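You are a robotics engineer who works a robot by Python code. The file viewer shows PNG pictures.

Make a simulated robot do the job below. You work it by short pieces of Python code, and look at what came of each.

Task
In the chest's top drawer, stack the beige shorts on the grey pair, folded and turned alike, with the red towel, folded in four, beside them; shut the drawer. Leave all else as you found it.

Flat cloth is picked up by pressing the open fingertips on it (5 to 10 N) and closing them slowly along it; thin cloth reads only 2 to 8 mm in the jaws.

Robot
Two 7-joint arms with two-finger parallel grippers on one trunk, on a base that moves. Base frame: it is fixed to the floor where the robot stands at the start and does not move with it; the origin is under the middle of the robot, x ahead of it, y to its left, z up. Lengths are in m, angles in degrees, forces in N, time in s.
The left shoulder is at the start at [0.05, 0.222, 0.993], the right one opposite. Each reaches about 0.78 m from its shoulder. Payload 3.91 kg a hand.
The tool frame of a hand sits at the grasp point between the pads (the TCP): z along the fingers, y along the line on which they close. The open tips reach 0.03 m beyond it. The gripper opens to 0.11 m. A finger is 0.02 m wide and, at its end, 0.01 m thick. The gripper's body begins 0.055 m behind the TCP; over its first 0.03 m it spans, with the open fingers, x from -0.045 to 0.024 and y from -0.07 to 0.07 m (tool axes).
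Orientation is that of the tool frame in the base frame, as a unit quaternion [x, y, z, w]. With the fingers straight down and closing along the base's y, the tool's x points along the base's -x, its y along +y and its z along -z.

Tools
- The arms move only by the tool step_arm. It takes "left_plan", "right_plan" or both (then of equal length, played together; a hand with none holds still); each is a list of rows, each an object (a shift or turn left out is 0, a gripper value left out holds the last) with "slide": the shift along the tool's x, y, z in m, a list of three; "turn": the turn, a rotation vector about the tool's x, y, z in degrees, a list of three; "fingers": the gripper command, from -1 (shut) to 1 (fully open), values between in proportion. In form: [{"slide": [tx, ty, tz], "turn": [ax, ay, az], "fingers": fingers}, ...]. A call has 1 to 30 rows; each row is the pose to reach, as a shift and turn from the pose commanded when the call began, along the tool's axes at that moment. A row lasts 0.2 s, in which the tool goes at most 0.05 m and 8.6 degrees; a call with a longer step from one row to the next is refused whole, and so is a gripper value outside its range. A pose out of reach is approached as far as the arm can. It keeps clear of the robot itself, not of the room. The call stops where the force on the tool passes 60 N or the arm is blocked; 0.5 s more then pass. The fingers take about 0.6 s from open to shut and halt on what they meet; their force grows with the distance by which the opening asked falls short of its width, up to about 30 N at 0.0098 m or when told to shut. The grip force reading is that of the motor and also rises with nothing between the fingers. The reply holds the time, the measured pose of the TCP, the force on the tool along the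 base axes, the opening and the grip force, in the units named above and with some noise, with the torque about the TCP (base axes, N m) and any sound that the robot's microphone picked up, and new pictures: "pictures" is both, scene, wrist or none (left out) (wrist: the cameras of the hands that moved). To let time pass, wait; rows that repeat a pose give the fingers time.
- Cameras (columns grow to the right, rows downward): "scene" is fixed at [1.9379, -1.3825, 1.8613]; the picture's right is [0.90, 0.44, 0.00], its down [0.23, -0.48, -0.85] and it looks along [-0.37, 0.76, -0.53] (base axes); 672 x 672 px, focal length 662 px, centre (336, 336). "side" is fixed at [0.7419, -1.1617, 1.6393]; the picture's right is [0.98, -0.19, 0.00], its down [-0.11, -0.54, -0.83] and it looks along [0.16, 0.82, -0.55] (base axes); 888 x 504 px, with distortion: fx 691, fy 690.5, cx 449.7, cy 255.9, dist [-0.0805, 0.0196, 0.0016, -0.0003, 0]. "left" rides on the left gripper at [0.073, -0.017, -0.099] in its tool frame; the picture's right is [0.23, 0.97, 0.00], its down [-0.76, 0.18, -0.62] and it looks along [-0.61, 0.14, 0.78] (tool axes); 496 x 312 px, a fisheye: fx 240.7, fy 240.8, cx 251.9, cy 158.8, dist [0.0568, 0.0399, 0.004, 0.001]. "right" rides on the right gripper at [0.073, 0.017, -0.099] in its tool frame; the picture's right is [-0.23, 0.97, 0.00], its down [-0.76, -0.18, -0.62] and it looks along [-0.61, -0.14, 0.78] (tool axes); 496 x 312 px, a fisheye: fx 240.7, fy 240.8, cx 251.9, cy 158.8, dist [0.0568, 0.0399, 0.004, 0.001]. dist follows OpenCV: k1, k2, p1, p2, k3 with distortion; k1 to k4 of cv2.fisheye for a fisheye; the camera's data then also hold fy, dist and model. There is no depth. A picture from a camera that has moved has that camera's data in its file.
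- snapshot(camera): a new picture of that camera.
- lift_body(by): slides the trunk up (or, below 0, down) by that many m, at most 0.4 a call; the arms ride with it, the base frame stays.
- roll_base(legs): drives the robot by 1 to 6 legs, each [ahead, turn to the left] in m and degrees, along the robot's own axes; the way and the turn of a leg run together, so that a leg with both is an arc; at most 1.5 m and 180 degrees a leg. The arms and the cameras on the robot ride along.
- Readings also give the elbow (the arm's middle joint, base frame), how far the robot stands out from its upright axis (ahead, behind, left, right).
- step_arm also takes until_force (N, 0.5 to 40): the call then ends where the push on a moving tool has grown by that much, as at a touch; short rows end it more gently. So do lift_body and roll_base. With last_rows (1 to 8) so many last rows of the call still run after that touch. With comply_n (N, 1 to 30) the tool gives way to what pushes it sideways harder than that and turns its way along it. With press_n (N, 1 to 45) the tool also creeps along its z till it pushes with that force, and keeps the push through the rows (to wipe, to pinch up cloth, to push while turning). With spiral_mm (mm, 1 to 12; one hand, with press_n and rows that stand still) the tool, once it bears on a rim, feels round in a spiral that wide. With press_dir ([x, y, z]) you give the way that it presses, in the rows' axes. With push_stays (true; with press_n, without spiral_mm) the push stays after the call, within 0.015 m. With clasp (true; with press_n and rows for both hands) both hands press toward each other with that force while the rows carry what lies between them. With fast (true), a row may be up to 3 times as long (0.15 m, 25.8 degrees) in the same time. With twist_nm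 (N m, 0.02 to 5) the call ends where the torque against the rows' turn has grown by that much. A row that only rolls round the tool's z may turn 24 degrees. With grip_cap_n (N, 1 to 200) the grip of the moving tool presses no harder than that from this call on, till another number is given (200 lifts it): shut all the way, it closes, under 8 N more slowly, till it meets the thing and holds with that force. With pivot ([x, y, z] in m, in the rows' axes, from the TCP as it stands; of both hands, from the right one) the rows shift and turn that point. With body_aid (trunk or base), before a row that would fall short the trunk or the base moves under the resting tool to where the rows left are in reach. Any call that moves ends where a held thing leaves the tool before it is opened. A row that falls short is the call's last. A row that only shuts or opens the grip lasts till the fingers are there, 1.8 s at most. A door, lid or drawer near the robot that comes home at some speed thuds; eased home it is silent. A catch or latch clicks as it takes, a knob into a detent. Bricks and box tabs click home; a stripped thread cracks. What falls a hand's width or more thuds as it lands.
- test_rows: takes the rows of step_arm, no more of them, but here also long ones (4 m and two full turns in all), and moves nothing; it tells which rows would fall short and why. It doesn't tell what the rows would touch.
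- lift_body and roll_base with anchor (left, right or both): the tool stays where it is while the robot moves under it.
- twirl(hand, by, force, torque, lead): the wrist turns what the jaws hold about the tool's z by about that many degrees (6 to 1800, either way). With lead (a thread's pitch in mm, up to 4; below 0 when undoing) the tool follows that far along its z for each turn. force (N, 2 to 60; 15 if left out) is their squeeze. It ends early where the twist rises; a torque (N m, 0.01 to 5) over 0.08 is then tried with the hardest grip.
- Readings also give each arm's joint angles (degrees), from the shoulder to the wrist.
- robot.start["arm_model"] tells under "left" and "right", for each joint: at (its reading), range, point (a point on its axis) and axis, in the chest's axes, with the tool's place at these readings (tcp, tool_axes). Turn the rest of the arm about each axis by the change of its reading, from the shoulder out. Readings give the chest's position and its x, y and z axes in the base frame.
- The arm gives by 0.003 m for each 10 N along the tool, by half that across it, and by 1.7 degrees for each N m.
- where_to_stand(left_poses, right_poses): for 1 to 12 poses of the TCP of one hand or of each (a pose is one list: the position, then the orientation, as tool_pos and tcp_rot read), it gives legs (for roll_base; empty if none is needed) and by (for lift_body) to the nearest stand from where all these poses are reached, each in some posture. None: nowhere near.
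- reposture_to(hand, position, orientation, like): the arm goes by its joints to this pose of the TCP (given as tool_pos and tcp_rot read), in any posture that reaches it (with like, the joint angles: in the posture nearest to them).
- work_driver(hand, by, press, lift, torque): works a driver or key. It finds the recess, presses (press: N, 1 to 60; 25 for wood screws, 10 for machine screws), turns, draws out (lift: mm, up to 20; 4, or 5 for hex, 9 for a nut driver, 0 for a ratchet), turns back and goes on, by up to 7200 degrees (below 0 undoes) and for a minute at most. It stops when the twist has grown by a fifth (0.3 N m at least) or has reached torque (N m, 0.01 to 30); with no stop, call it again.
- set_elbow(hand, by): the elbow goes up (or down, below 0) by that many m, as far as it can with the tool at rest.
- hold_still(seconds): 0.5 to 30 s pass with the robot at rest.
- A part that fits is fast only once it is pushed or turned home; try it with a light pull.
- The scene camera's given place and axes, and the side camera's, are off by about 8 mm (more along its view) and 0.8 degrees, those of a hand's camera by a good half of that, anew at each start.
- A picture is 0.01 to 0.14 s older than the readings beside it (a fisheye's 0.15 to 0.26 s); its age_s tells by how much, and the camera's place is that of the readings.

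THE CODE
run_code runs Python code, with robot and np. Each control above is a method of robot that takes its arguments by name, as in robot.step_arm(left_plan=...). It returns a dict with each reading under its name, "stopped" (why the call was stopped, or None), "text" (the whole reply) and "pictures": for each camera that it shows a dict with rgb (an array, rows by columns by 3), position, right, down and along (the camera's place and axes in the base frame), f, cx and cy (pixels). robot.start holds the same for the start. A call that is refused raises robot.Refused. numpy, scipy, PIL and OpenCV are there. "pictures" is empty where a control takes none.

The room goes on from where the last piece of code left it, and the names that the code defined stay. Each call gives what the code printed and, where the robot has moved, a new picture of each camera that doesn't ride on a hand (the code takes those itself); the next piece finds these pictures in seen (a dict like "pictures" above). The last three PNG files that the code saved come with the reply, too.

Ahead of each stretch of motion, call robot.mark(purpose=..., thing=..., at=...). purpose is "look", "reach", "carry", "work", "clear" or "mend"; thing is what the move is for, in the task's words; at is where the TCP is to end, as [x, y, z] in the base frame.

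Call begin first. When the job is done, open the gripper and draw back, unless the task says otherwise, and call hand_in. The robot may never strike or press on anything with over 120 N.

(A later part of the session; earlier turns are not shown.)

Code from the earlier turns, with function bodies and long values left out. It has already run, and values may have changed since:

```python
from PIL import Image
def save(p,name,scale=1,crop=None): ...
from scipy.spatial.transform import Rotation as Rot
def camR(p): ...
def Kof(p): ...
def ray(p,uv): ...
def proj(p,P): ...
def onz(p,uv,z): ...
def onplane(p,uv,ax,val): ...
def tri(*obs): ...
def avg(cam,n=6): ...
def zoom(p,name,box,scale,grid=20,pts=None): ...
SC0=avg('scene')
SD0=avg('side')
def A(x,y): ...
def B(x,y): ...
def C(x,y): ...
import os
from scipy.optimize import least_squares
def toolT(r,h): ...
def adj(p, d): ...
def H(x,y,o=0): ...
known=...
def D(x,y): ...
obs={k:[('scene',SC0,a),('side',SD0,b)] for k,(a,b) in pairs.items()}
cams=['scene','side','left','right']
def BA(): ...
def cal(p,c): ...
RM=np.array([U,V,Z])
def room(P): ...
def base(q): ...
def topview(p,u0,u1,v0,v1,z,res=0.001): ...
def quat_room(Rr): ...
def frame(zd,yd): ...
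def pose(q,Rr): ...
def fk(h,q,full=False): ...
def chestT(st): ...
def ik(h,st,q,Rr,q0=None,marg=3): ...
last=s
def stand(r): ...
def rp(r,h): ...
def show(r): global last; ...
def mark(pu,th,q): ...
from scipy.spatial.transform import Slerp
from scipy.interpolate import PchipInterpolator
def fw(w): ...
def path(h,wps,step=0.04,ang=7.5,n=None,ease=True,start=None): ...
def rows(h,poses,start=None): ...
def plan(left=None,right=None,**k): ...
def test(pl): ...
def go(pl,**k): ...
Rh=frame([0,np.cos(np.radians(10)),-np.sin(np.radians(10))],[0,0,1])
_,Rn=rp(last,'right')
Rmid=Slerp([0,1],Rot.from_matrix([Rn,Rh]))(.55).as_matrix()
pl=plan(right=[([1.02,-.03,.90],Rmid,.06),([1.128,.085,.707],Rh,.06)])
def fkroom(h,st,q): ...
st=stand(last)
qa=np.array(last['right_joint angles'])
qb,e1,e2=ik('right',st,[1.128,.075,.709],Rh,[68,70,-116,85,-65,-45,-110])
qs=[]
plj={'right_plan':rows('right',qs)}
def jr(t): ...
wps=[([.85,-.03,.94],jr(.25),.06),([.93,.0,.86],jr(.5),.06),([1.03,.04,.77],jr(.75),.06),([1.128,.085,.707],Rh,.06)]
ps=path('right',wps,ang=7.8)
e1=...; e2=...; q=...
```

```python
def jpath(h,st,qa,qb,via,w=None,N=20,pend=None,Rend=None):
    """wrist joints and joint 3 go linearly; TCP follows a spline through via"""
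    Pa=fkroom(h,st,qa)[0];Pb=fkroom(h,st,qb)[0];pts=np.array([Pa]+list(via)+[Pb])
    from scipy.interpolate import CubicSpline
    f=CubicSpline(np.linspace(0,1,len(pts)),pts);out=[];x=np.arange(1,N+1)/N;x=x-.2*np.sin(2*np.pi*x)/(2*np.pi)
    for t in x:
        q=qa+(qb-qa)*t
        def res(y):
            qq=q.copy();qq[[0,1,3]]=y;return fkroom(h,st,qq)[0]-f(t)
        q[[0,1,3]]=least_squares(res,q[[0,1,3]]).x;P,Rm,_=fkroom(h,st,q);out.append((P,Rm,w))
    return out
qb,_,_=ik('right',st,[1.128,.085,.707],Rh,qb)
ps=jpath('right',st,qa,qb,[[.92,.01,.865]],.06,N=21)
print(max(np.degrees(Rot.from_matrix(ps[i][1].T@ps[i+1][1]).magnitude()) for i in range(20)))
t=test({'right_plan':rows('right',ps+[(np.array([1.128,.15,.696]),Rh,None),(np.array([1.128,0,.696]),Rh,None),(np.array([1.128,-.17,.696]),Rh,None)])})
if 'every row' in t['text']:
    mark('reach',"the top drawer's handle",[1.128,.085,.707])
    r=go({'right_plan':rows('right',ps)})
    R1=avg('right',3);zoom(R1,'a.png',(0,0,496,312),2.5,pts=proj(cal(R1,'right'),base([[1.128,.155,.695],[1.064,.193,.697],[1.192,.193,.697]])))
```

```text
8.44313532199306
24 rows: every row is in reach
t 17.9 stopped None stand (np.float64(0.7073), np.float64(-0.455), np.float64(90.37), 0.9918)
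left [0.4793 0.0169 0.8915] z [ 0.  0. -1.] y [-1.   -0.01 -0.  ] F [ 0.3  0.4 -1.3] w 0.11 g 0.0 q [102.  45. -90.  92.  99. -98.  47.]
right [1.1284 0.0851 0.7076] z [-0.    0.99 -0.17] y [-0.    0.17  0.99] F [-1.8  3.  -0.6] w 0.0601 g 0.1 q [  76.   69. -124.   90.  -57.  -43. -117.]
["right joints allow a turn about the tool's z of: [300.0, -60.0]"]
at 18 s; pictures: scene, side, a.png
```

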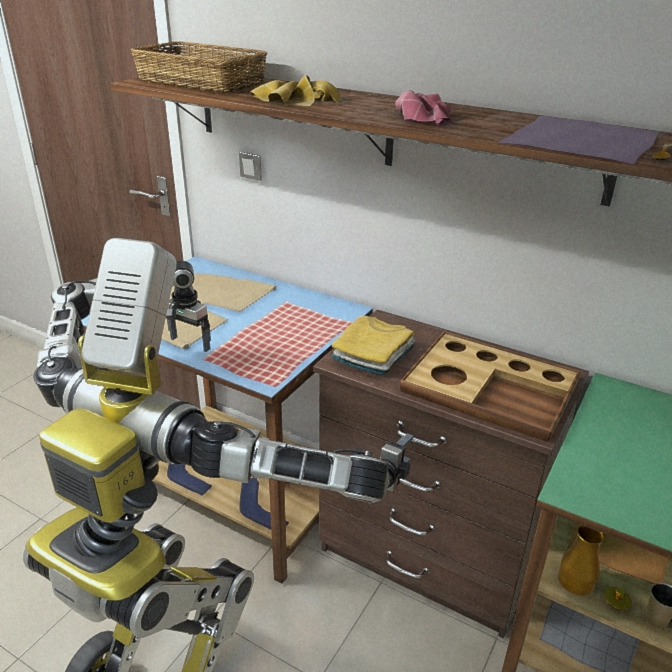

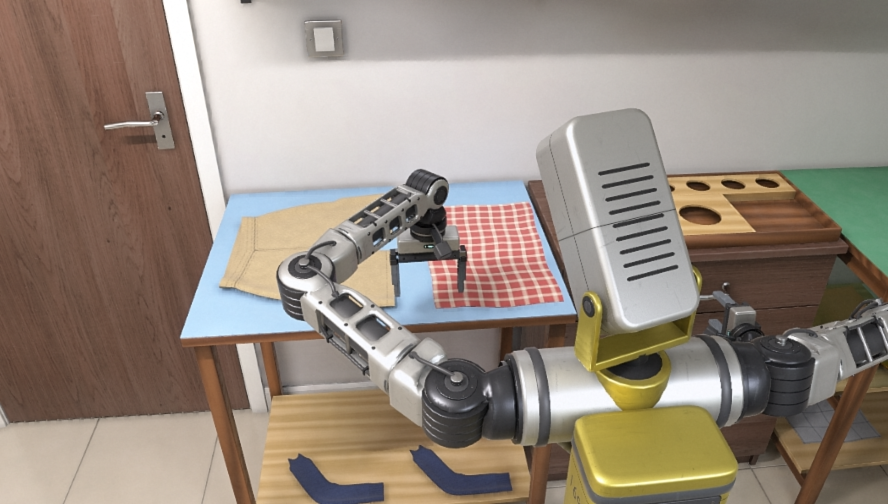

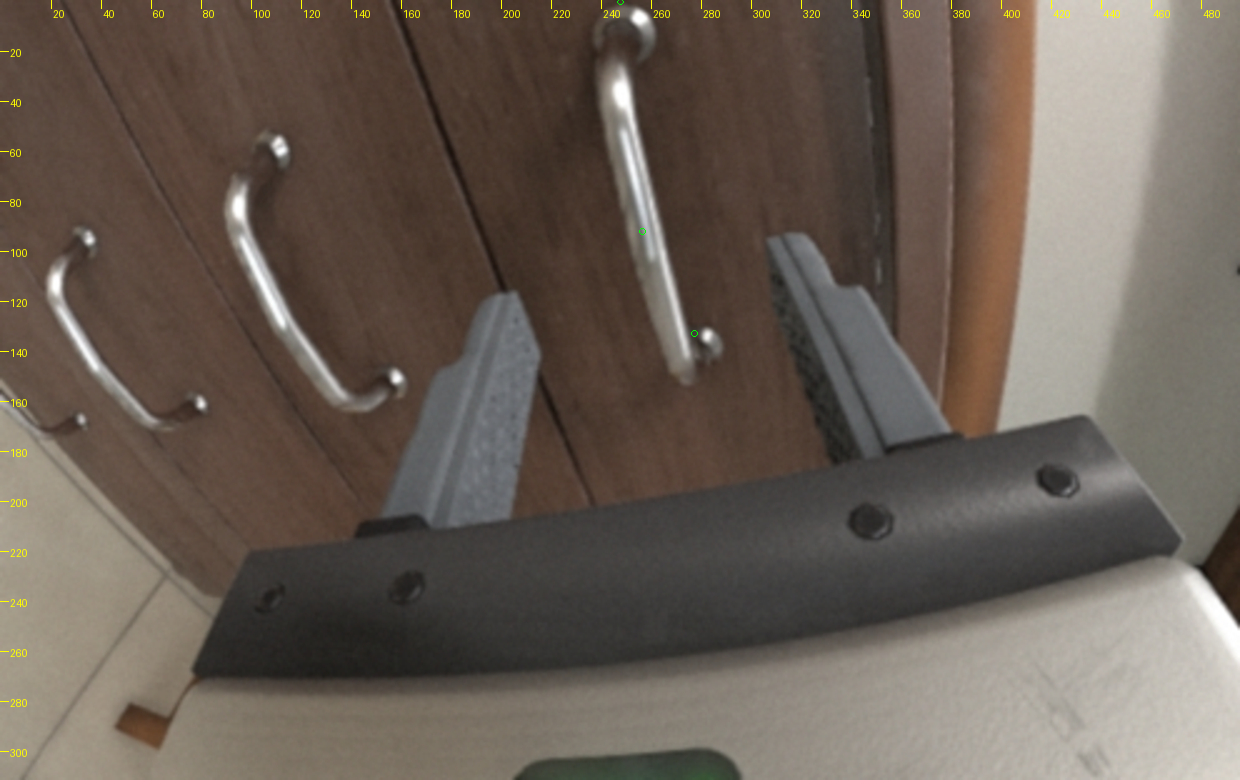

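```python
obs['hL'].append(('right',R1,(249,13.5)));obs['hR'].append(('right',R1,(282,138)))
obs['h2L']=[('scene',SC0,C(289,533)),('side',SD0,D(430,638)),('right',R1,(108.5,60))]
obs['h2R']=[('scene',SC0,C(412,583)),('side',SD0,D(600,627)),('right',R1,(156.5,152.5))]
obs['h3L']=[('scene',SC0,C(279,663)),('side',SD0,D(390,821)),('right',R1,(33,96.5))]
obs['h3R']=[('scene',SC0,C(395,715)),('side',SD0,D(552,807)),('right',R1,(79,161.5))]
CAL,X=BA()
for k in X: print(k,room(X[k]).round(4))
for c in cams: print(c,CAL[c][:3].round(4),np.degrees(CAL[c][3:]).round(2))
sc=cal(SC0,'scene');sd=cal(SD0,'side')
print(room(onz(sd,[(703,297.3)],X['hL'][2])).round(4),room(onz(sc,[(415,439.8)],X['hL'][2])).round(4))
```

```text
cost 26.762059401591323 zt 0.7969269761129081 1.726760810056792
tFL [ 6.000e-04 -5.000e-04  7.967e-01]
tFR [0.7767 0.0049 0.7971]
tBR [0.7746 0.5916 0.7973]
tBL [-0.0011  0.5854  0.7971]
waistF [0.0515 0.1504 0.8105]
waistB [0.0538 0.4404 0.8088]
hemFo [0.4159 0.0662 0.7977]
hemFi [0.4172 0.2632 0.8029]
hemBi [0.4167 0.3289 0.801 ]
hemBo [0.4181 0.5307 0.8096]
crotch [0.275  0.2894 0.8037]
seam [0.1055 0.2931 0.8022]
twFL [0.4982 0.0493 0.7983]
twFR [0.7605 0.048  0.7988]
twBL [0.5055 0.4699 0.799 ]
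chFL [0.792  0.1896 0.7974]
chBL [0.7916 0.5904 0.7968]
hL [1.075  0.2029 0.6941]
hR [1.2044 0.2007 0.6985]
chFR [1.4859 0.1951 0.7987]
foot [ 1.4758  0.2231 -0.0015]
h4L [1.0761 0.2025 0.1569]
h4R [1.2054 0.2005 0.1598]
trayFR [1.4695 0.2139 0.8353]
d1R [1.4739 0.2079 0.6155]
sock [0.1262 0.298  0.0913]
h2L [1.0759 0.2008 0.5337]
h2R [1.2056 0.2006 0.5328]
h3L [1.0784 0.2041 0.3517]
h3R [1.2073 0.2032 0.3525]
scene [ 0.0071 -0.0111 -0.0242] [ 0.26  1.25 -0.42]
side [ 0.0005 -0.0045 -0.0112] [ 0.18  0.05 -0.14]
left [ 0.0012  0.001  -0.004 ] [-0.36  0.67 -0.46]
right [-0.0033  0.0029  0.0014] [-0.28 -0.28  0.54]
[[1.1326 0.1649 0.6941]] [[1.1397 0.164  0.6941]]
at 18 s; pictures: none, as the robot has not moved
```

```python
SC1=avg('scene');SD1=avg('side');L1=avg('left',3);r1=last
pL1,RL1=toolT(r1,'left');pR1,RR1=toolT(r1,'right')
tp=[pL1+RL1@[a,b,.03] for a in(.01,) for b in(-.06,.06)]+[pR1+RR1@[.01,.035,.03],pR1+RR1@[-.01,.035,.03]]
ims=[]
zoom(SC1,'t1.png',(160,300,230,360),10,grid=10,pts=proj(cal(SC1,'scene'),tp));zoom(SC1,'t2.png',(380,410,450,470),10,grid=10,pts=proj(cal(SC1,'scene'),tp))
zoom(SD1,'t3.png',(385,255,475,305),8,grid=10,pts=proj(cal(SD1,'side'),tp));zoom(SD1,'t4.png',(685,275,765,335),8,grid=10,pts=proj(cal(SD1,'side'),tp))
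im=Image.new('RGB',(1440,1100))
for n,xy in(('t1',(0,0)),('t2',(720,0)),('t3',(0,610)),('t4',(730,610))): im.paste(Image.open(n+'.png'),xy);os.remove(n+'.png')
im.save('a.png');print(proj(cal(SC1,'scene'),tp).round(1),proj(cal(SD1,'side'),tp).round(1))
zoom(L1,'b.png',(0,0,496,312),3,pts=proj(cal(L1,'left'),[X[k] for k in('twFL','hemFo','hemFi','twFR','tFR')]))
```

```text
[[202.6 351.2]
 [170.2 339.6]
 [402.2 433.8]
 [409.  436.3]] [[458.3 293.3]
 [395.7 297.3]
 [708.6 294.1]
 [716.9 293.6]]
at 18 s; pictures: a.png, b.png
```

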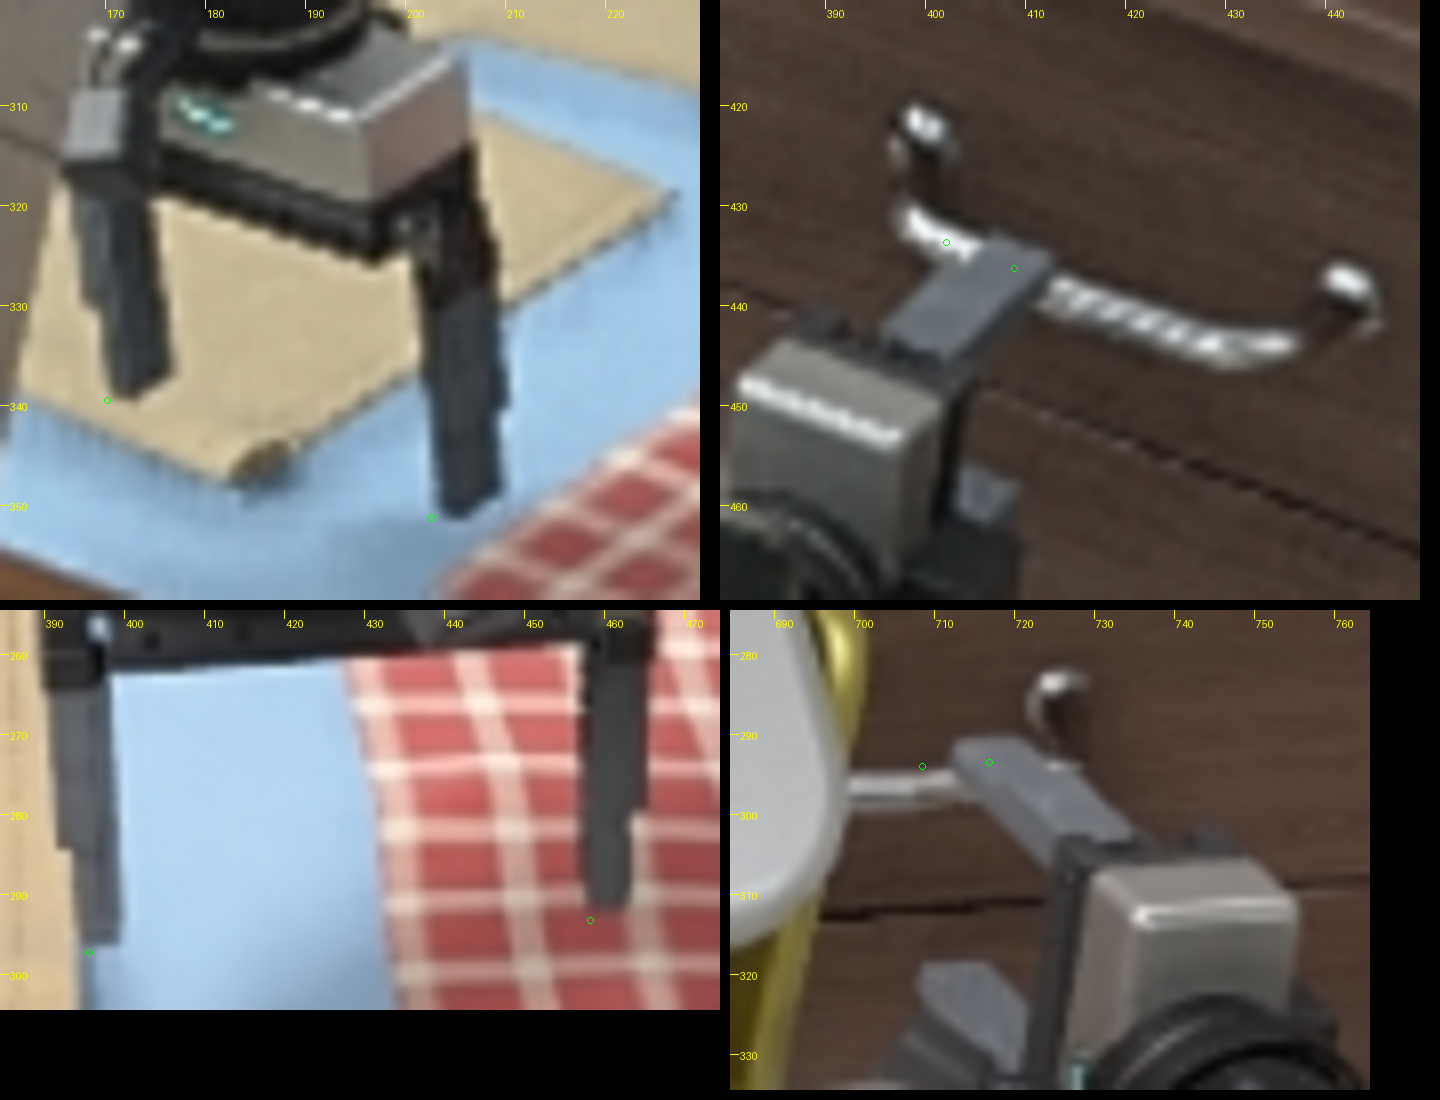

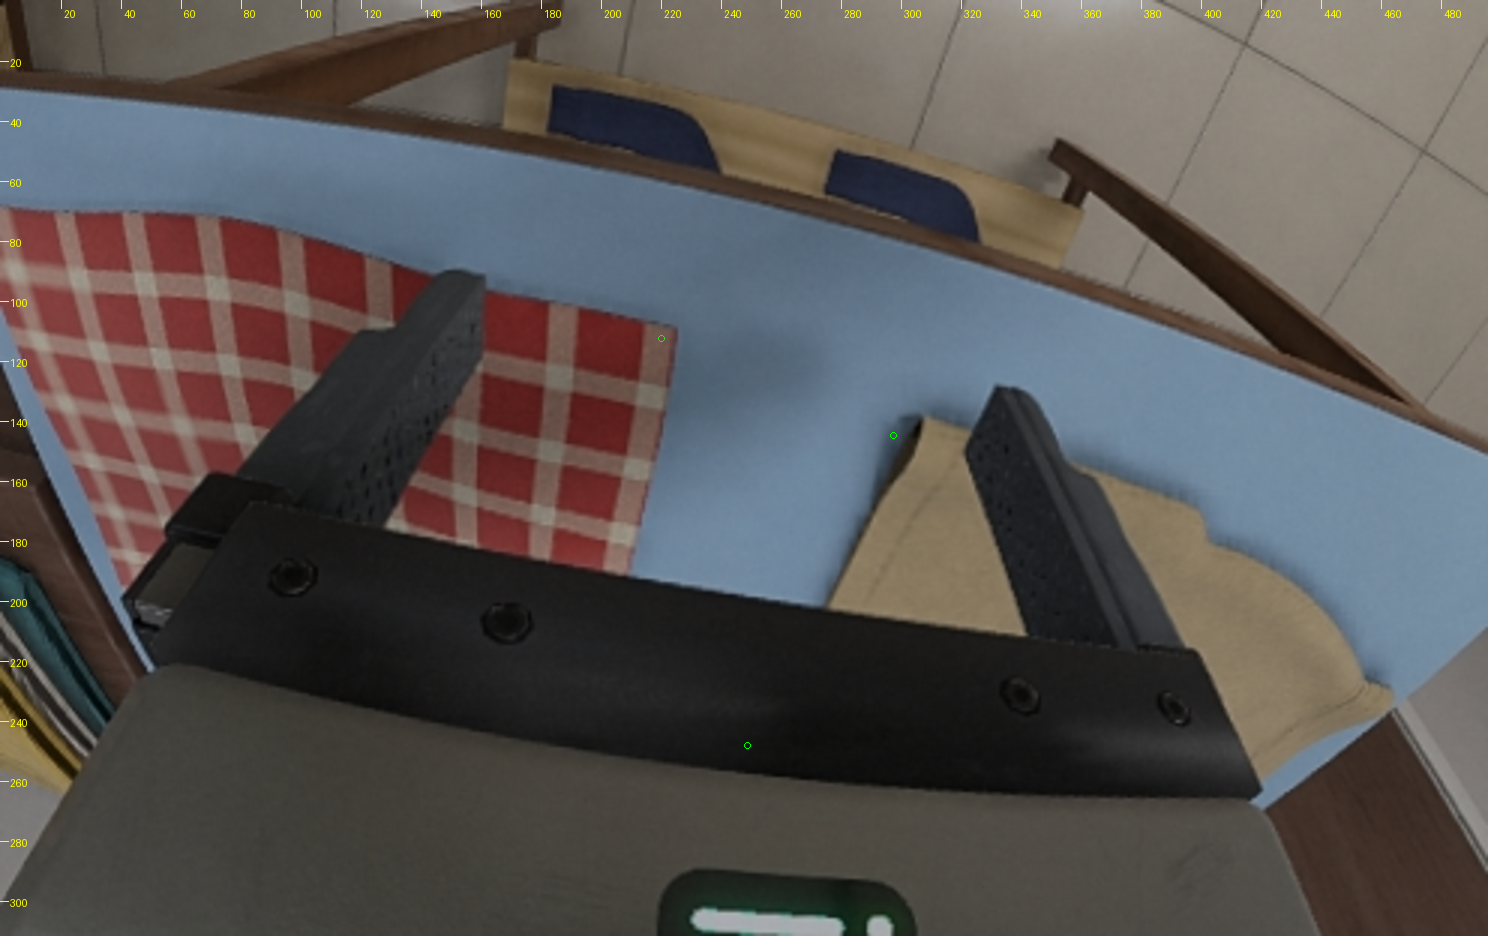

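```python
known+=[('scene',SC1,pL1+RL1@[.01,-.06,.03],(204.6,351)),('scene',SC1,pL1+RL1@[.01,.06,.03],(171.8,339.2)),
('side',SD1,pL1+RL1@[.01,-.06,.03],(460,291.8)),('side',SD1,pL1+RL1@[.01,.06,.03],(397,296.2)),
('scene',SC1,pR1+RR1@[.01,.039,.03],(406.8,432.9)),('scene',SC1,pR1+RR1@[-.01,.039,.03],(413,435.3)),
('side',SD1,pR1+RR1@[.01,.039,.03],(712.3,290.8)),('side',SD1,pR1+RR1@[-.01,.039,.03],(720.5,290.2)),
('right',R1,pR1+RR1@[.01,-.03,.03],(206,116.3)),('right',R1,pR1+RR1@[-.01,-.03,.03],(215.8,141)),('right',R1,pR1+RR1@[.01,.03,.03],(305.8,95))]
obs['twFL'].append(('left',L1,H(677,327)))
CAL,X=BA()
for k in X: print(k,room(X[k]).round(4))
for c in cams: print(c,CAL[c][:3].round(4),np.degrees(CAL[c][3:]).round(2))
sc=cal(SC0,'scene');sd=cal(SD0,'side')
print(room(onz(sd,[(703,297.3)],X['hL'][2])).round(4),room(onz(sc,[(415,439.8)],X['hL'][2])).round(4))
for c,p,P,uv in known: print(c,(proj(cal(p,c),P)[0]-uv).round(1),end='; ')
```

```text
cost 43.20708024915797 zt 0.7979267390480674 2.53000370944002
tFL [-5.000e-04 -1.300e-03  7.975e-01]
tFR [7.716e-01 4.000e-04 7.981e-01]
tBR [0.7718 0.5845 0.7982]
tBL [2.000e-04 5.822e-01 7.981e-01]
waistF [0.0513 0.1486 0.8114]
waistB [0.0546 0.4373 0.8097]
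hemFo [0.4133 0.0631 0.7986]
hemFi [0.4153 0.2591 0.8038]
hemBi [0.415  0.3245 0.8019]
hemBo [0.4172 0.5254 0.8105]
crotch [0.274  0.2858 0.8047]
seam [0.1056 0.2922 0.8021]
twFL [0.4947 0.0439 0.7998]
twFR [0.7557 0.0434 0.7998]
twBL [0.5038 0.4644 0.8   ]
chFL [0.7875 0.1845 0.7979]
chBL [0.7887 0.5835 0.7973]
hL [1.0722 0.1973 0.6957]
hR [1.198  0.1931 0.6996]
chFR [1.4772 0.1873 0.7991]
foot [ 1.468e+00  2.189e-01 -1.000e-03]
h4L [1.0717 0.197  0.1606]
h4R [1.1985 0.1932 0.1647]
trayFR [1.461  0.2063 0.8351]
d1R [1.4654 0.2007 0.6163]
sock [0.1274 0.2948 0.0796]
h2L [1.0723 0.1982 0.534 ]
h2R [1.1991 0.1934 0.5365]
h3L [1.0733 0.2001 0.3527]
h3R [1.2009 0.1979 0.3548]
scene [-0.0073 -0.0092 -0.0153] [ 0.28  1.49 -0.31]
side [-0.0054 -0.0012 -0.0063] [0.23 0.18 0.03]
left [ 0.002   0.0015 -0.0038] [-0.27  0.33 -0.34]
right [-0.0015  0.0034 -0.0009] [-0.08 -0.88  0.66]
[[1.1253 0.1577 0.6957]] [[1.1331 0.1572 0.6957]]
scene [ 1.  -0.5]; scene [-0.1 -0.4]; scene [ 1.  -0.3]; scene [ 0.4 -0.8]; side [ 0.4 -0.4]; side [-0.7  0.2]; side [ 0.7 -0.7]; side [-0.4 -0.1]; left [ 1.1 -0.7]; left [0.1 1.1]; left [ 0.3 -1.5]; left [-1.   0.8]; right [1.2 0.1]; right [2.3 1. ]; right [-3.6 -1.3]; right [-2.5  0.8]; scene [-0.2  0.2]; scene [-0.1  0.4]; side [-0.1  0.5]; side [0.1 0.3]; scene [-1.2 -0.5]; scene [-0.5 -0.4]; side [-1.8  0.2]; side [-1.6  0.2]; right [ 1.3 -0. ]; right [1.7 0.7]; right [-2.8 -0.2];
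at 18 s; pictures: none, as the robot has not moved
```

```python
mark('reach',"the top drawer's handle",[1.132,.153,.6975])
ps=path('right',[([1.132,.153,.6975],Rh,.045)],step=.02)
ps.append((ps[-1][0],Rh,0.0))
r=go({'right_plan':rows('right',ps)})
if r['stopped'] is None and .004<r['right_width']<.02:
    p,Rr=rp(r,'right')
    mark('work',"the chest's top drawer",p+[0,-.22,0])
    r=go({'right_plan':rows('right',path('right',[(p+[0,-.22,0],None)],step=.02))},comply_n=10)
```

```text
t 20.1 stopped None stand (np.float64(0.7073), np.float64(-0.455), np.float64(90.37), 0.9918)
left [0.4794 0.0169 0.8914] z [ 0.  0. -1.] y [-1.   -0.01 -0.  ] F [-0.9 -0.2 -1.9] w 0.11 g 0.1 q [102.  45. -90.  92.  99. -98.  47.]
right [1.1314 0.1536 0.6985] z [ 0.    0.99 -0.17] y [0.01 0.17 0.99] F [-0.9  4.4  4.3] w 0.0112 g 29.9 q [  74.   57. -121.   72.  -58.  -38. -109.]
["right joints allow a turn about the tool's z of: [360.0, -70.0]"]
t 23.2 stopped None stand (np.float64(0.7073), np.float64(-0.455), np.float64(90.37), 0.9918)
left [0.4799 0.0182 0.8907] z [ 0. -0. -1.] y [-1.   -0.01 -0.  ] F [-0.1  0.3 -2.1] w 0.11 g 0.0 q [102.  45. -90.  92.  99. -98.  47.]
right [ 1.1317 -0.0583  0.6983] z [ 0.    0.99 -0.17] y [0.01 0.17 0.99] F [-1.  23.2 -2.9] w 0.0112 g 29.9 q [  64.   88. -124.  111.  -70.  -55. -119.]
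["right joints allow a turn about the tool's z of: [290.0, -50.0]"]
at 23 s; pictures: scene, side
```

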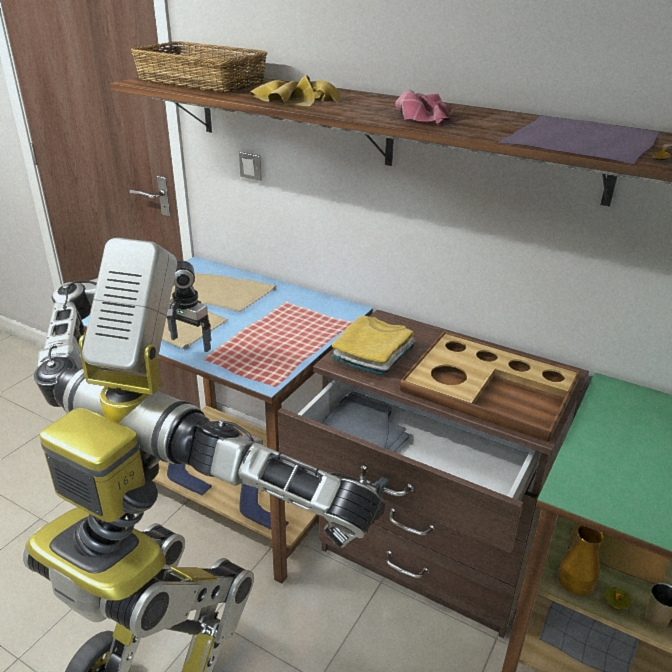

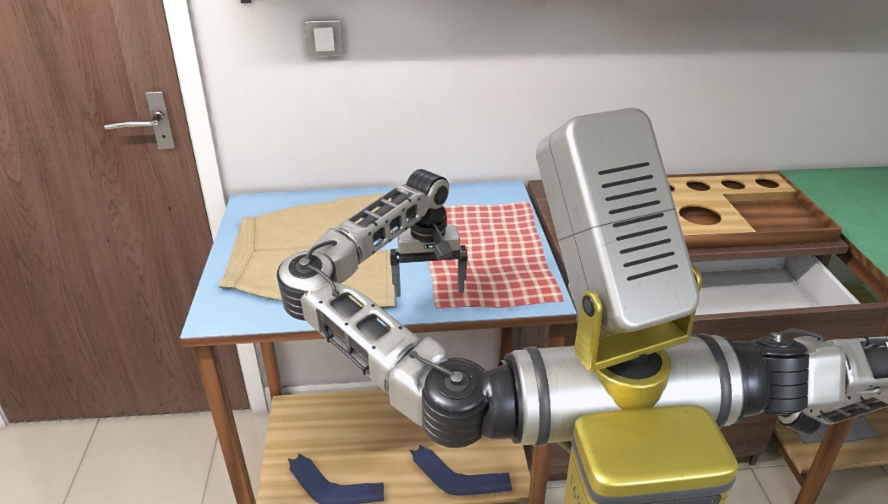

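```python
p,Rr=rp(last,'right')
mark('work',"the chest's top drawer",p+[0,-.10,0])
r=go({'right_plan':rows('right',path('right',[(p+[0,-.11,0],None)],step=.01,ease=False))},until_force=12)
SC2=avg('scene');zoom(SC2,'a.png',(260,350,460,500),6,grid=10)
```

```text
t 27.6 stopped stopped in row 10 (right hand): the force on the tool changed by as much as was asked; the commanded pose now lies on the row's line, as far along as the tool got stand (np.float64(0.7125), np.float64(-0.4551), np.float64(90.87), 0.9938)
left [0.479  0.0163 0.8915] z [ 0.  0. -1.] y [-1.   -0.01 -0.  ] F [ 0.7 -1.1  0. ] w 0.11 g 0.1 q [102.  45. -90.  92.  99. -98.  47.]
right [ 1.1317 -0.1433  0.6988] z [ 0.01  0.99 -0.17] y [0.01 0.17 0.99] F [-3.6 -0.8  1.7] w 0.0112 g 30.1 q [  53.   94. -125.  117.  -80.  -65. -116.]
["right joints allow a turn about the tool's z of: [290.0, -50.0]", "stopped in row 10 (right hand): the force on the tool changed by as much as was asked; the commanded pose now lies on the row's line, as far along as the tool got"]
at 28 s; pictures: scene, side, a.png
```

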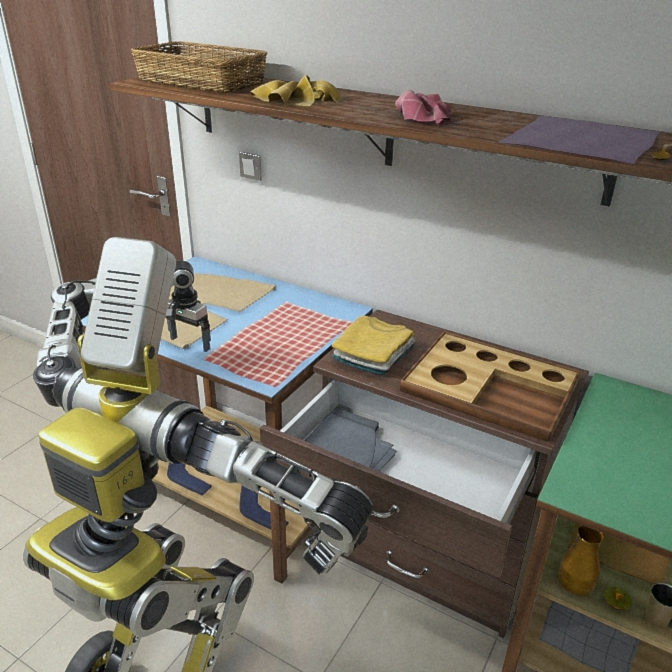

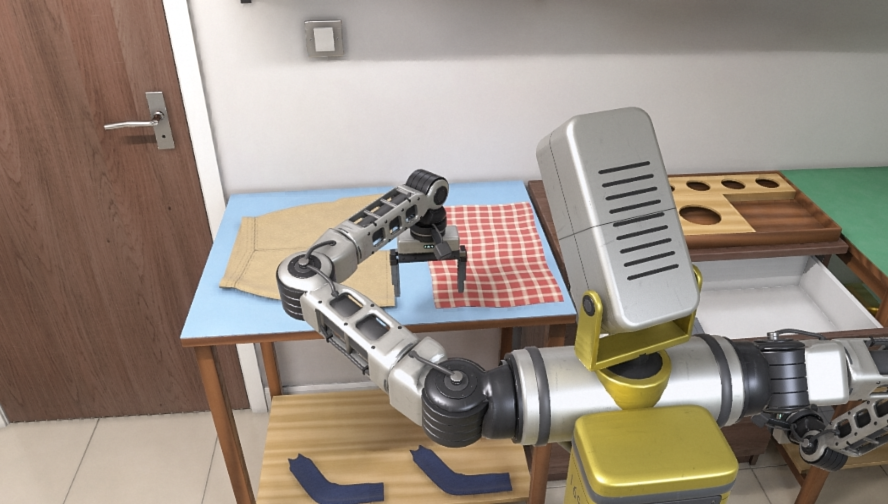

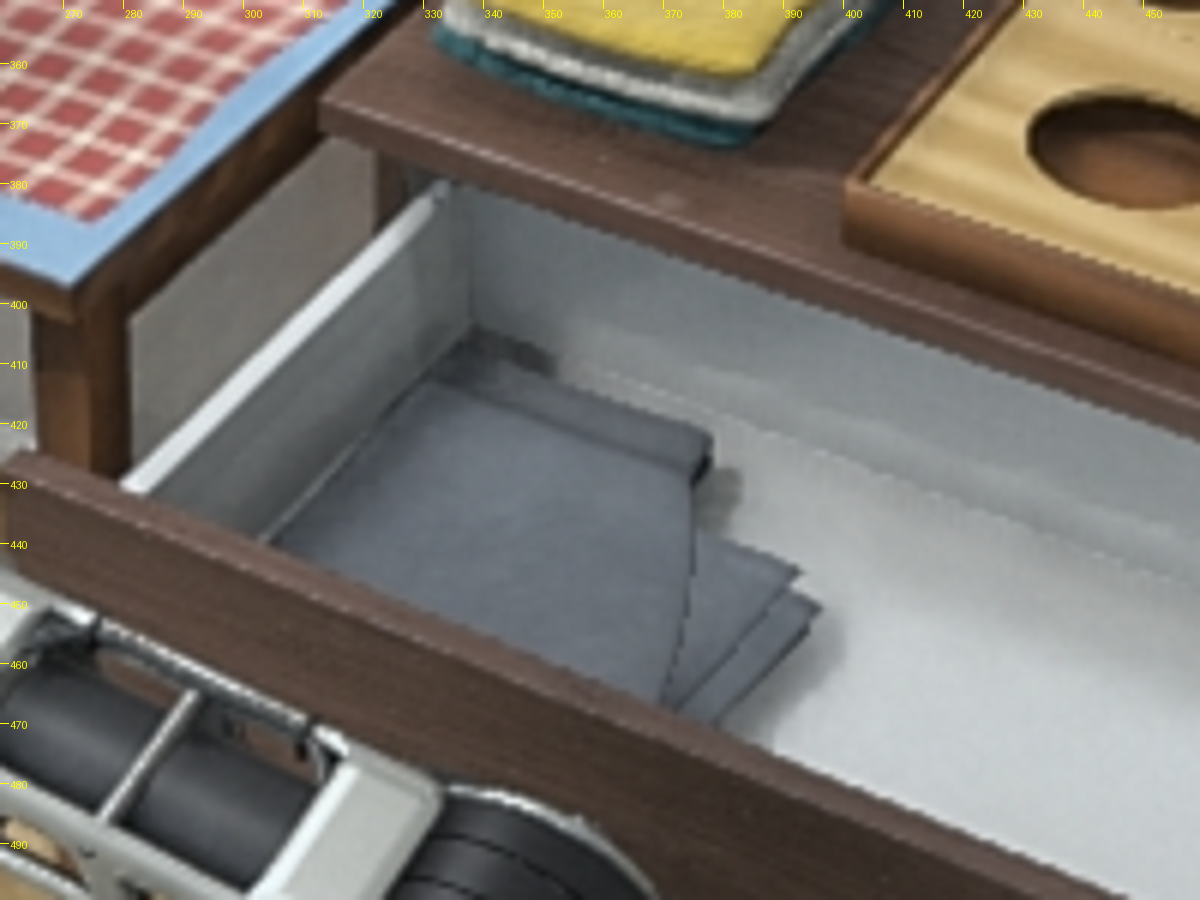

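```python
SD2=avg('side');sc=cal(SC2,'scene');sd=cal(SD2,'side')
zoom(SD2,'a.png',(680,230,888,360),6,grid=10);zoom(SC2,'b.png',(420,410,570,580),6,grid=10)
def E(x,y): return (260+x/6-.5,350+y/6-.5)
print('left wall top front',room(onplane({**sc},[E(132,488)],2,.75)).round(3))
def onroom(p,uv,ax,val):
    d=ray(p,uv)@RM.T;o=room(p['position']);t=(val-o[ax])/d[:,ax];return o+d*t[:,None]
print('front top-left',onroom(sc,[E(3,470),E(25,450)],1,-.098).round(3))
for z in(.63,.64,.65,.66): print(z,onroom(sc,[E(470,330),E(260,540),E(1190,580),E(712,432),E(430,378),E(800,572),E(822,607)],2,z).round(3)[:,:2].tolist())
```

```text
left wall top front [[ 0.841 -0.055  0.75 ]]
front top-left [[ 0.803 -0.098  0.774]
 [ 0.816 -0.098  0.79 ]]
0.63 [[0.833, 0.257], [0.83, 0.063], [1.221, 0.269], [0.977, 0.249], [0.836, 0.212], [1.061, 0.177], [1.08, 0.16]]
0.64 [[0.839, 0.246], [0.837, 0.053], [1.225, 0.258], [0.982, 0.237], [0.842, 0.201], [1.065, 0.167], [1.085, 0.15]]
0.65 [[0.846, 0.234], [0.843, 0.043], [1.228, 0.246], [0.987, 0.226], [0.848, 0.19], [1.07, 0.156], [1.089, 0.139]]
0.66 [[0.852, 0.223], [0.849, 0.033], [1.231, 0.235], [0.993, 0.215], [0.855, 0.179], [1.074, 0.145], [1.094, 0.129]]
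at 28 s; pictures: a.png, b.png
```

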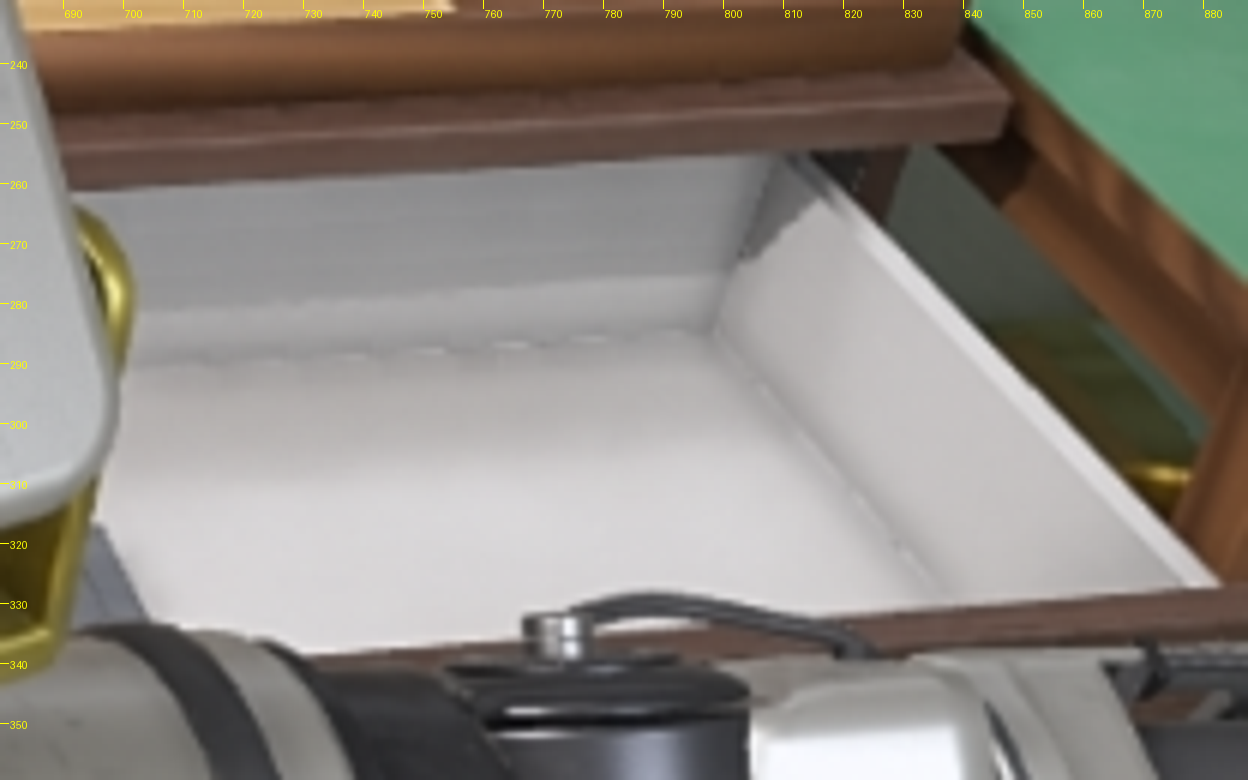

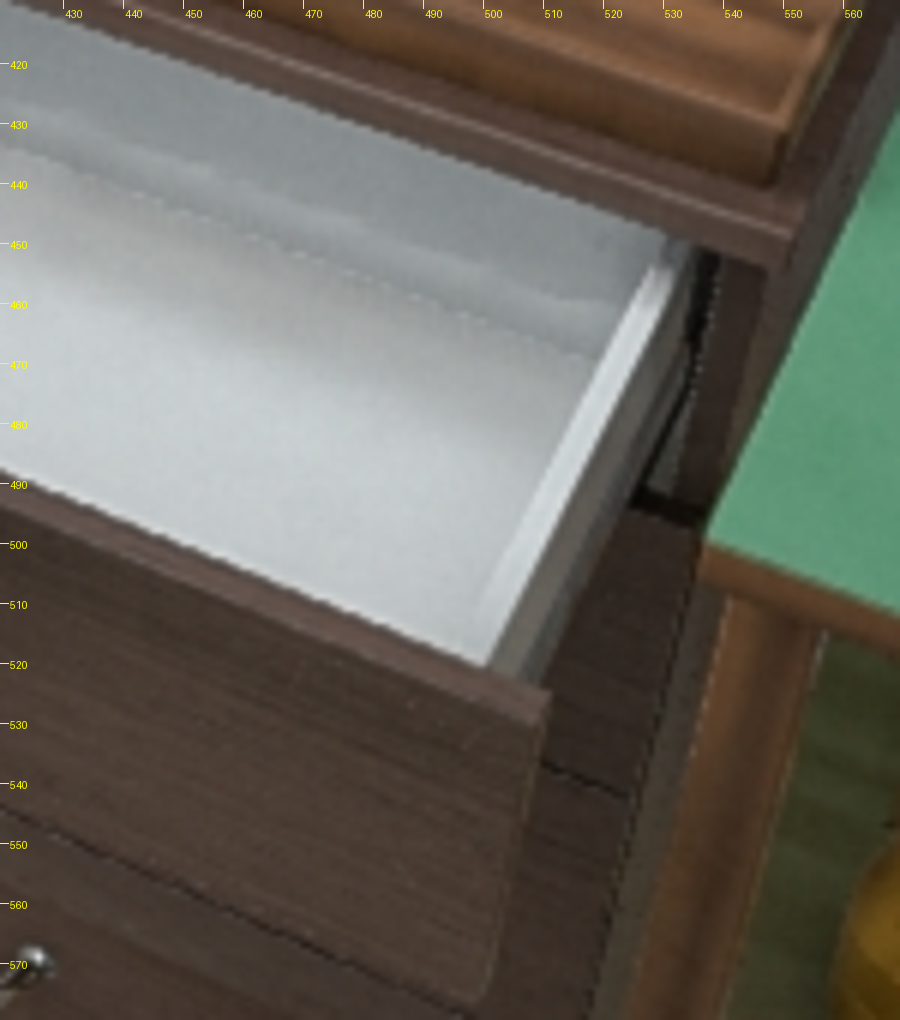

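```python
def F(x,y): return (680+x/6-.5,230+y/6-.5)
def G(x,y): return (420+x/6-.5,410+y/6-.5)
for z in(.62,.63,.64): print(z,onroom(sd,[F(715,331),F(945,597),F(130,365)],2,z).round(3)[:,:2].tolist(),onroom(sc,[G(595,360),G(0,143)],2,z).round(3)[:,:2].tolist())
print('grey corner',room(tri((sc,E(822,607)),(sd,F(101,527)))[0]),tri((sc,E(822,607)),(sd,F(101,527)))[1])
print('front corner',onroom(sc,[G(537,724),G(476,1003)],1,-.098).round(3))
for z in(.73,.74,.75,.76): print(z,onroom(sd,[F(828,200),F(1188,586)],2,z).round(3)[:,:2].tolist(),onroom(sc,[G(650,265),G(485,590),E(143,493),E(432,205)],2,z).round(3)[:,:2].tolist())
topview(sc,.75,1.25,-.12,.32,.645,.0005).save('a.png')
```

```text
0.62 [[1.457, 0.282], [1.457, 0.099], [1.189, 0.283]] [[1.397, 0.278], [1.1, 0.275]]
0.63 [[1.447, 0.269], [1.447, 0.088], [1.182, 0.27]] [[1.399, 0.266], [1.105, 0.264]]
0.64 [[1.437, 0.256], [1.437, 0.077], [1.174, 0.257]] [[1.401, 0.255], [1.109, 0.252]]
grey corner [1.0980274  0.11815935 0.6699    ] [0.0, 0.0]
front corner [[ 1.466 -0.098  0.776]
 [ 1.466 -0.098  0.624]]
0.73 [[1.441, 0.221], [1.439, -0.028]] [[1.42, 0.223], [1.42, 0.002], [0.833, -0.036], [0.83, 0.221]]
0.74 [[1.43, 0.207], [1.428, -0.039]] [[1.422, 0.211], [1.422, -0.008], [0.84, -0.046], [0.837, 0.209]]
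0.75 [[1.419, 0.193], [1.416, -0.051]] [[1.424, 0.198], [1.424, -0.018], [0.847, -0.056], [0.844, 0.197]]
0.76 [[1.407, 0.179], [1.405, -0.062]] [[1.426, 0.186], [1.425, -0.028], [0.854, -0.065], [0.851, 0.185]]
at 28 s; pictures: a.png
```

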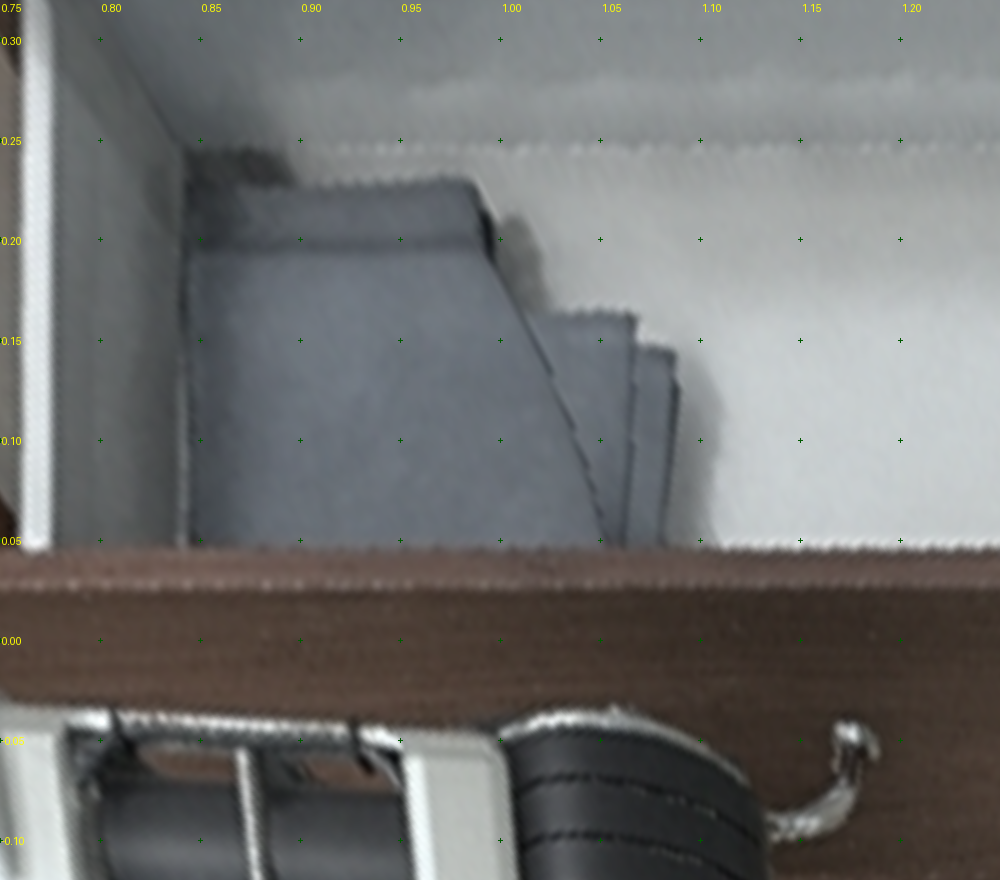

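```python
def down(xdeg,lean=0,leandeg=0):
    x=np.array([np.cos(np.radians(xdeg)),np.sin(np.radians(xdeg)),0]);z=np.array([0,0,-1.]);Rr=np.c_[x,np.cross(z,x),z]
    if lean: # fingers point toward room direction leandeg by lean degrees
        d=np.array([np.cos(np.radians(leandeg)),np.sin(np.radians(leandeg)),0]);Rr=Rot.from_rotvec(np.cross(z,d)*np.radians(lean)).as_matrix()@Rr
    return Rr
st=stand(last);p0,Rr0=rp(last,'right');qa=np.array(last['right_joint angles'])
pb=p0+[0,-.05,.009]
qa2,_,_=ik('right',st,pb,Rr0,qa)
qb,e1,e2=ik('right',st,[.96,-.02,.93],down(270),[110,55,-95,105,-80,95,-70]);print(qa2.round(),qb.round(),e1,e2)
ps=[(p0,Rr0,.05),(p0+[0,-.02,.0035],Rr0,.05),(pb,Rr0,.05)]+jpath('right',st,qa2,qb,[[1.06,-.19,.80],[.99,-.12,.89]],.05,N=27)
def chk(ps): 
    return round(max(np.linalg.norm(ps[i][0]-ps[i+1][0]) for i in range(len(ps)-1)),3),round(max(np.degrees(Rot.from_matrix(ps[i][1].T@ps[i+1][1]).magnitude()) for i in range(len(ps)-1)),1)
print(chk(ps))
HB=np.array([[x,y,z] for x in(-.045,.024) for y in(-.07,.07) for z in(-.055,-.12)]+[[x,y,.03] for x in(-.01,.01) for y in(-.035,.035)]+[[.1,y,z] for y in(-.04,.04) for z in(-.08,-.12)])
BOX={'front':([.80,-.098,.62],[1.467,-.08,.777]),'handle':([1.06,-.147,.688],[1.21,-.098,.705]),'table':([0,0,.77],[.772,.583,.798]),'chest':([.787,.184,.775],[1.478,.585,.799]),'lw':([.829,-.08,.64],[.843,.24,.746]),'rw':([1.423,-.08,.64],[1.437,.24,.746]),'shirts':([.81,.23,.79],[1.02,.47,.86]),'green':([1.49,-.005,.77],[2.2,.58,.8])}
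def clear(p,Rr,skip=()):
    pts=p+HB@Rr.T; a=np.array([pts[i]*(1-t)+pts[j]*t for i in range(len(pts)) for j in range(i) for t in(0,.25,.5,.75,1) if (i<8 and j<8) or (8<=j<12 and i<12) or j>=12])
    return min((round(float(np.linalg.norm(np.maximum(np.maximum(np.array(lo)-a,a-np.array(hi)),0),axis=1).min()),3),k) for k,(lo,hi) in BOX.items() if k not in skip)
for p,Rr,w in ps: print(p.round(3),Rr[:,2].round(2),clear(p,Rr))
t=test({'right_plan':rows('right',ps)})
```

```text
[  49.   99. -130.  121.  -86.  -72. -115.] [ 109.   54.  -91.  101.  -76.  102. -131.] 0.0012892124303185474 0.0007670849635464542
(np.float64(0.031), np.float64(8.8))
[ 1.132 -0.143  0.699] [ 0.01  0.99 -0.17] (0.0, 'handle')
[ 1.132 -0.163  0.702] [ 0.01  0.99 -0.17] (0.0, 'handle')
[ 1.132 -0.193  0.708] [ 0.01  0.99 -0.17] (0.017, 'handle')
[ 1.126 -0.197  0.715] [ 0.    0.98 -0.21] (0.021, 'handle')
[ 1.12  -0.199  0.722] [-0.    0.97 -0.26] (0.025, 'handle')
[ 1.114 -0.201  0.73 ] [-0.02  0.96 -0.3 ] (0.03, 'handle')
[ 1.108 -0.202  0.739] [-0.03  0.94 -0.33] (0.033, 'handle')
[ 1.1   -0.202  0.748] [-0.05  0.93 -0.36] (0.037, 'handle')
[ 1.093 -0.202  0.758] [-0.08  0.92 -0.38] (0.041, 'handle')
[ 1.084 -0.2    0.769] [-0.11  0.91 -0.4 ] (0.043, 'handle')
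[ 1.076 -0.197  0.78 ] [-0.14  0.9  -0.41] (0.047, 'handle')
[ 1.066 -0.193  0.792] [-0.18  0.89 -0.42] (0.053, 'handle')
[ 1.057 -0.188  0.804] [-0.22  0.88 -0.42] (0.061, 'handle')
[ 1.047 -0.182  0.817] [-0.26  0.87 -0.42] (0.061, 'front')
[ 1.037 -0.174  0.829] [-0.31  0.85 -0.42] (0.059, 'front')
[ 1.027 -0.166  0.842] [-0.36  0.83 -0.42] (0.055, 'front')
[ 1.018 -0.156  0.854] [-0.42  0.8  -0.42] (0.053, 'front')
[ 1.009 -0.146  0.866] [-0.47  0.77 -0.44] (0.055, 'front')
[ 1.    -0.135  0.877] [-0.51  0.72 -0.48] (0.06, 'front')
[ 0.992 -0.124  0.887] [-0.53  0.66 -0.54] (0.066, 'front')
[ 0.985 -0.112  0.896] [-0.53  0.59 -0.61] (0.073, 'front')
[ 0.979 -0.101  0.904] [-0.5   0.53 -0.69] (0.08, 'front')
[ 0.974 -0.09   0.91 ] [-0.45  0.46 -0.76] (0.088, 'front')
[ 0.97  -0.079  0.916] [-0.39  0.4  -0.83] (0.096, 'front')
[ 0.967 -0.068  0.921] [-0.32  0.34 -0.89] (0.103, 'front')
[ 0.964 -0.058  0.924] [-0.24  0.28 -0.93] (0.11, 'front')
[ 0.962 -0.048  0.927] [-0.17  0.21 -0.96] (0.117, 'front')
[ 0.961 -0.039  0.929] [-0.11  0.15 -0.98] (0.123, 'front')
[ 0.96  -0.029  0.93 ] [-0.05  0.08 -1.  ] (0.128, 'front')
[ 0.96 -0.02  0.93] [ 0.  0. -1.] (0.133, 'front')
30 rows: right hand would fall short: row 12, 13, 14, 15, 16, 17, 18, 19, 20, 21, 24, 25, 26, 27, 28, 29, 30 (row 12: joint 4 at its end (1 is at the shoulder); short by 0.01 m and 1.0 degrees; another posture of the arm reaches the last pose; with body_aid the robot looks for a place from which the rows are in reach)
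at 28 s; pictures: scene, side
```

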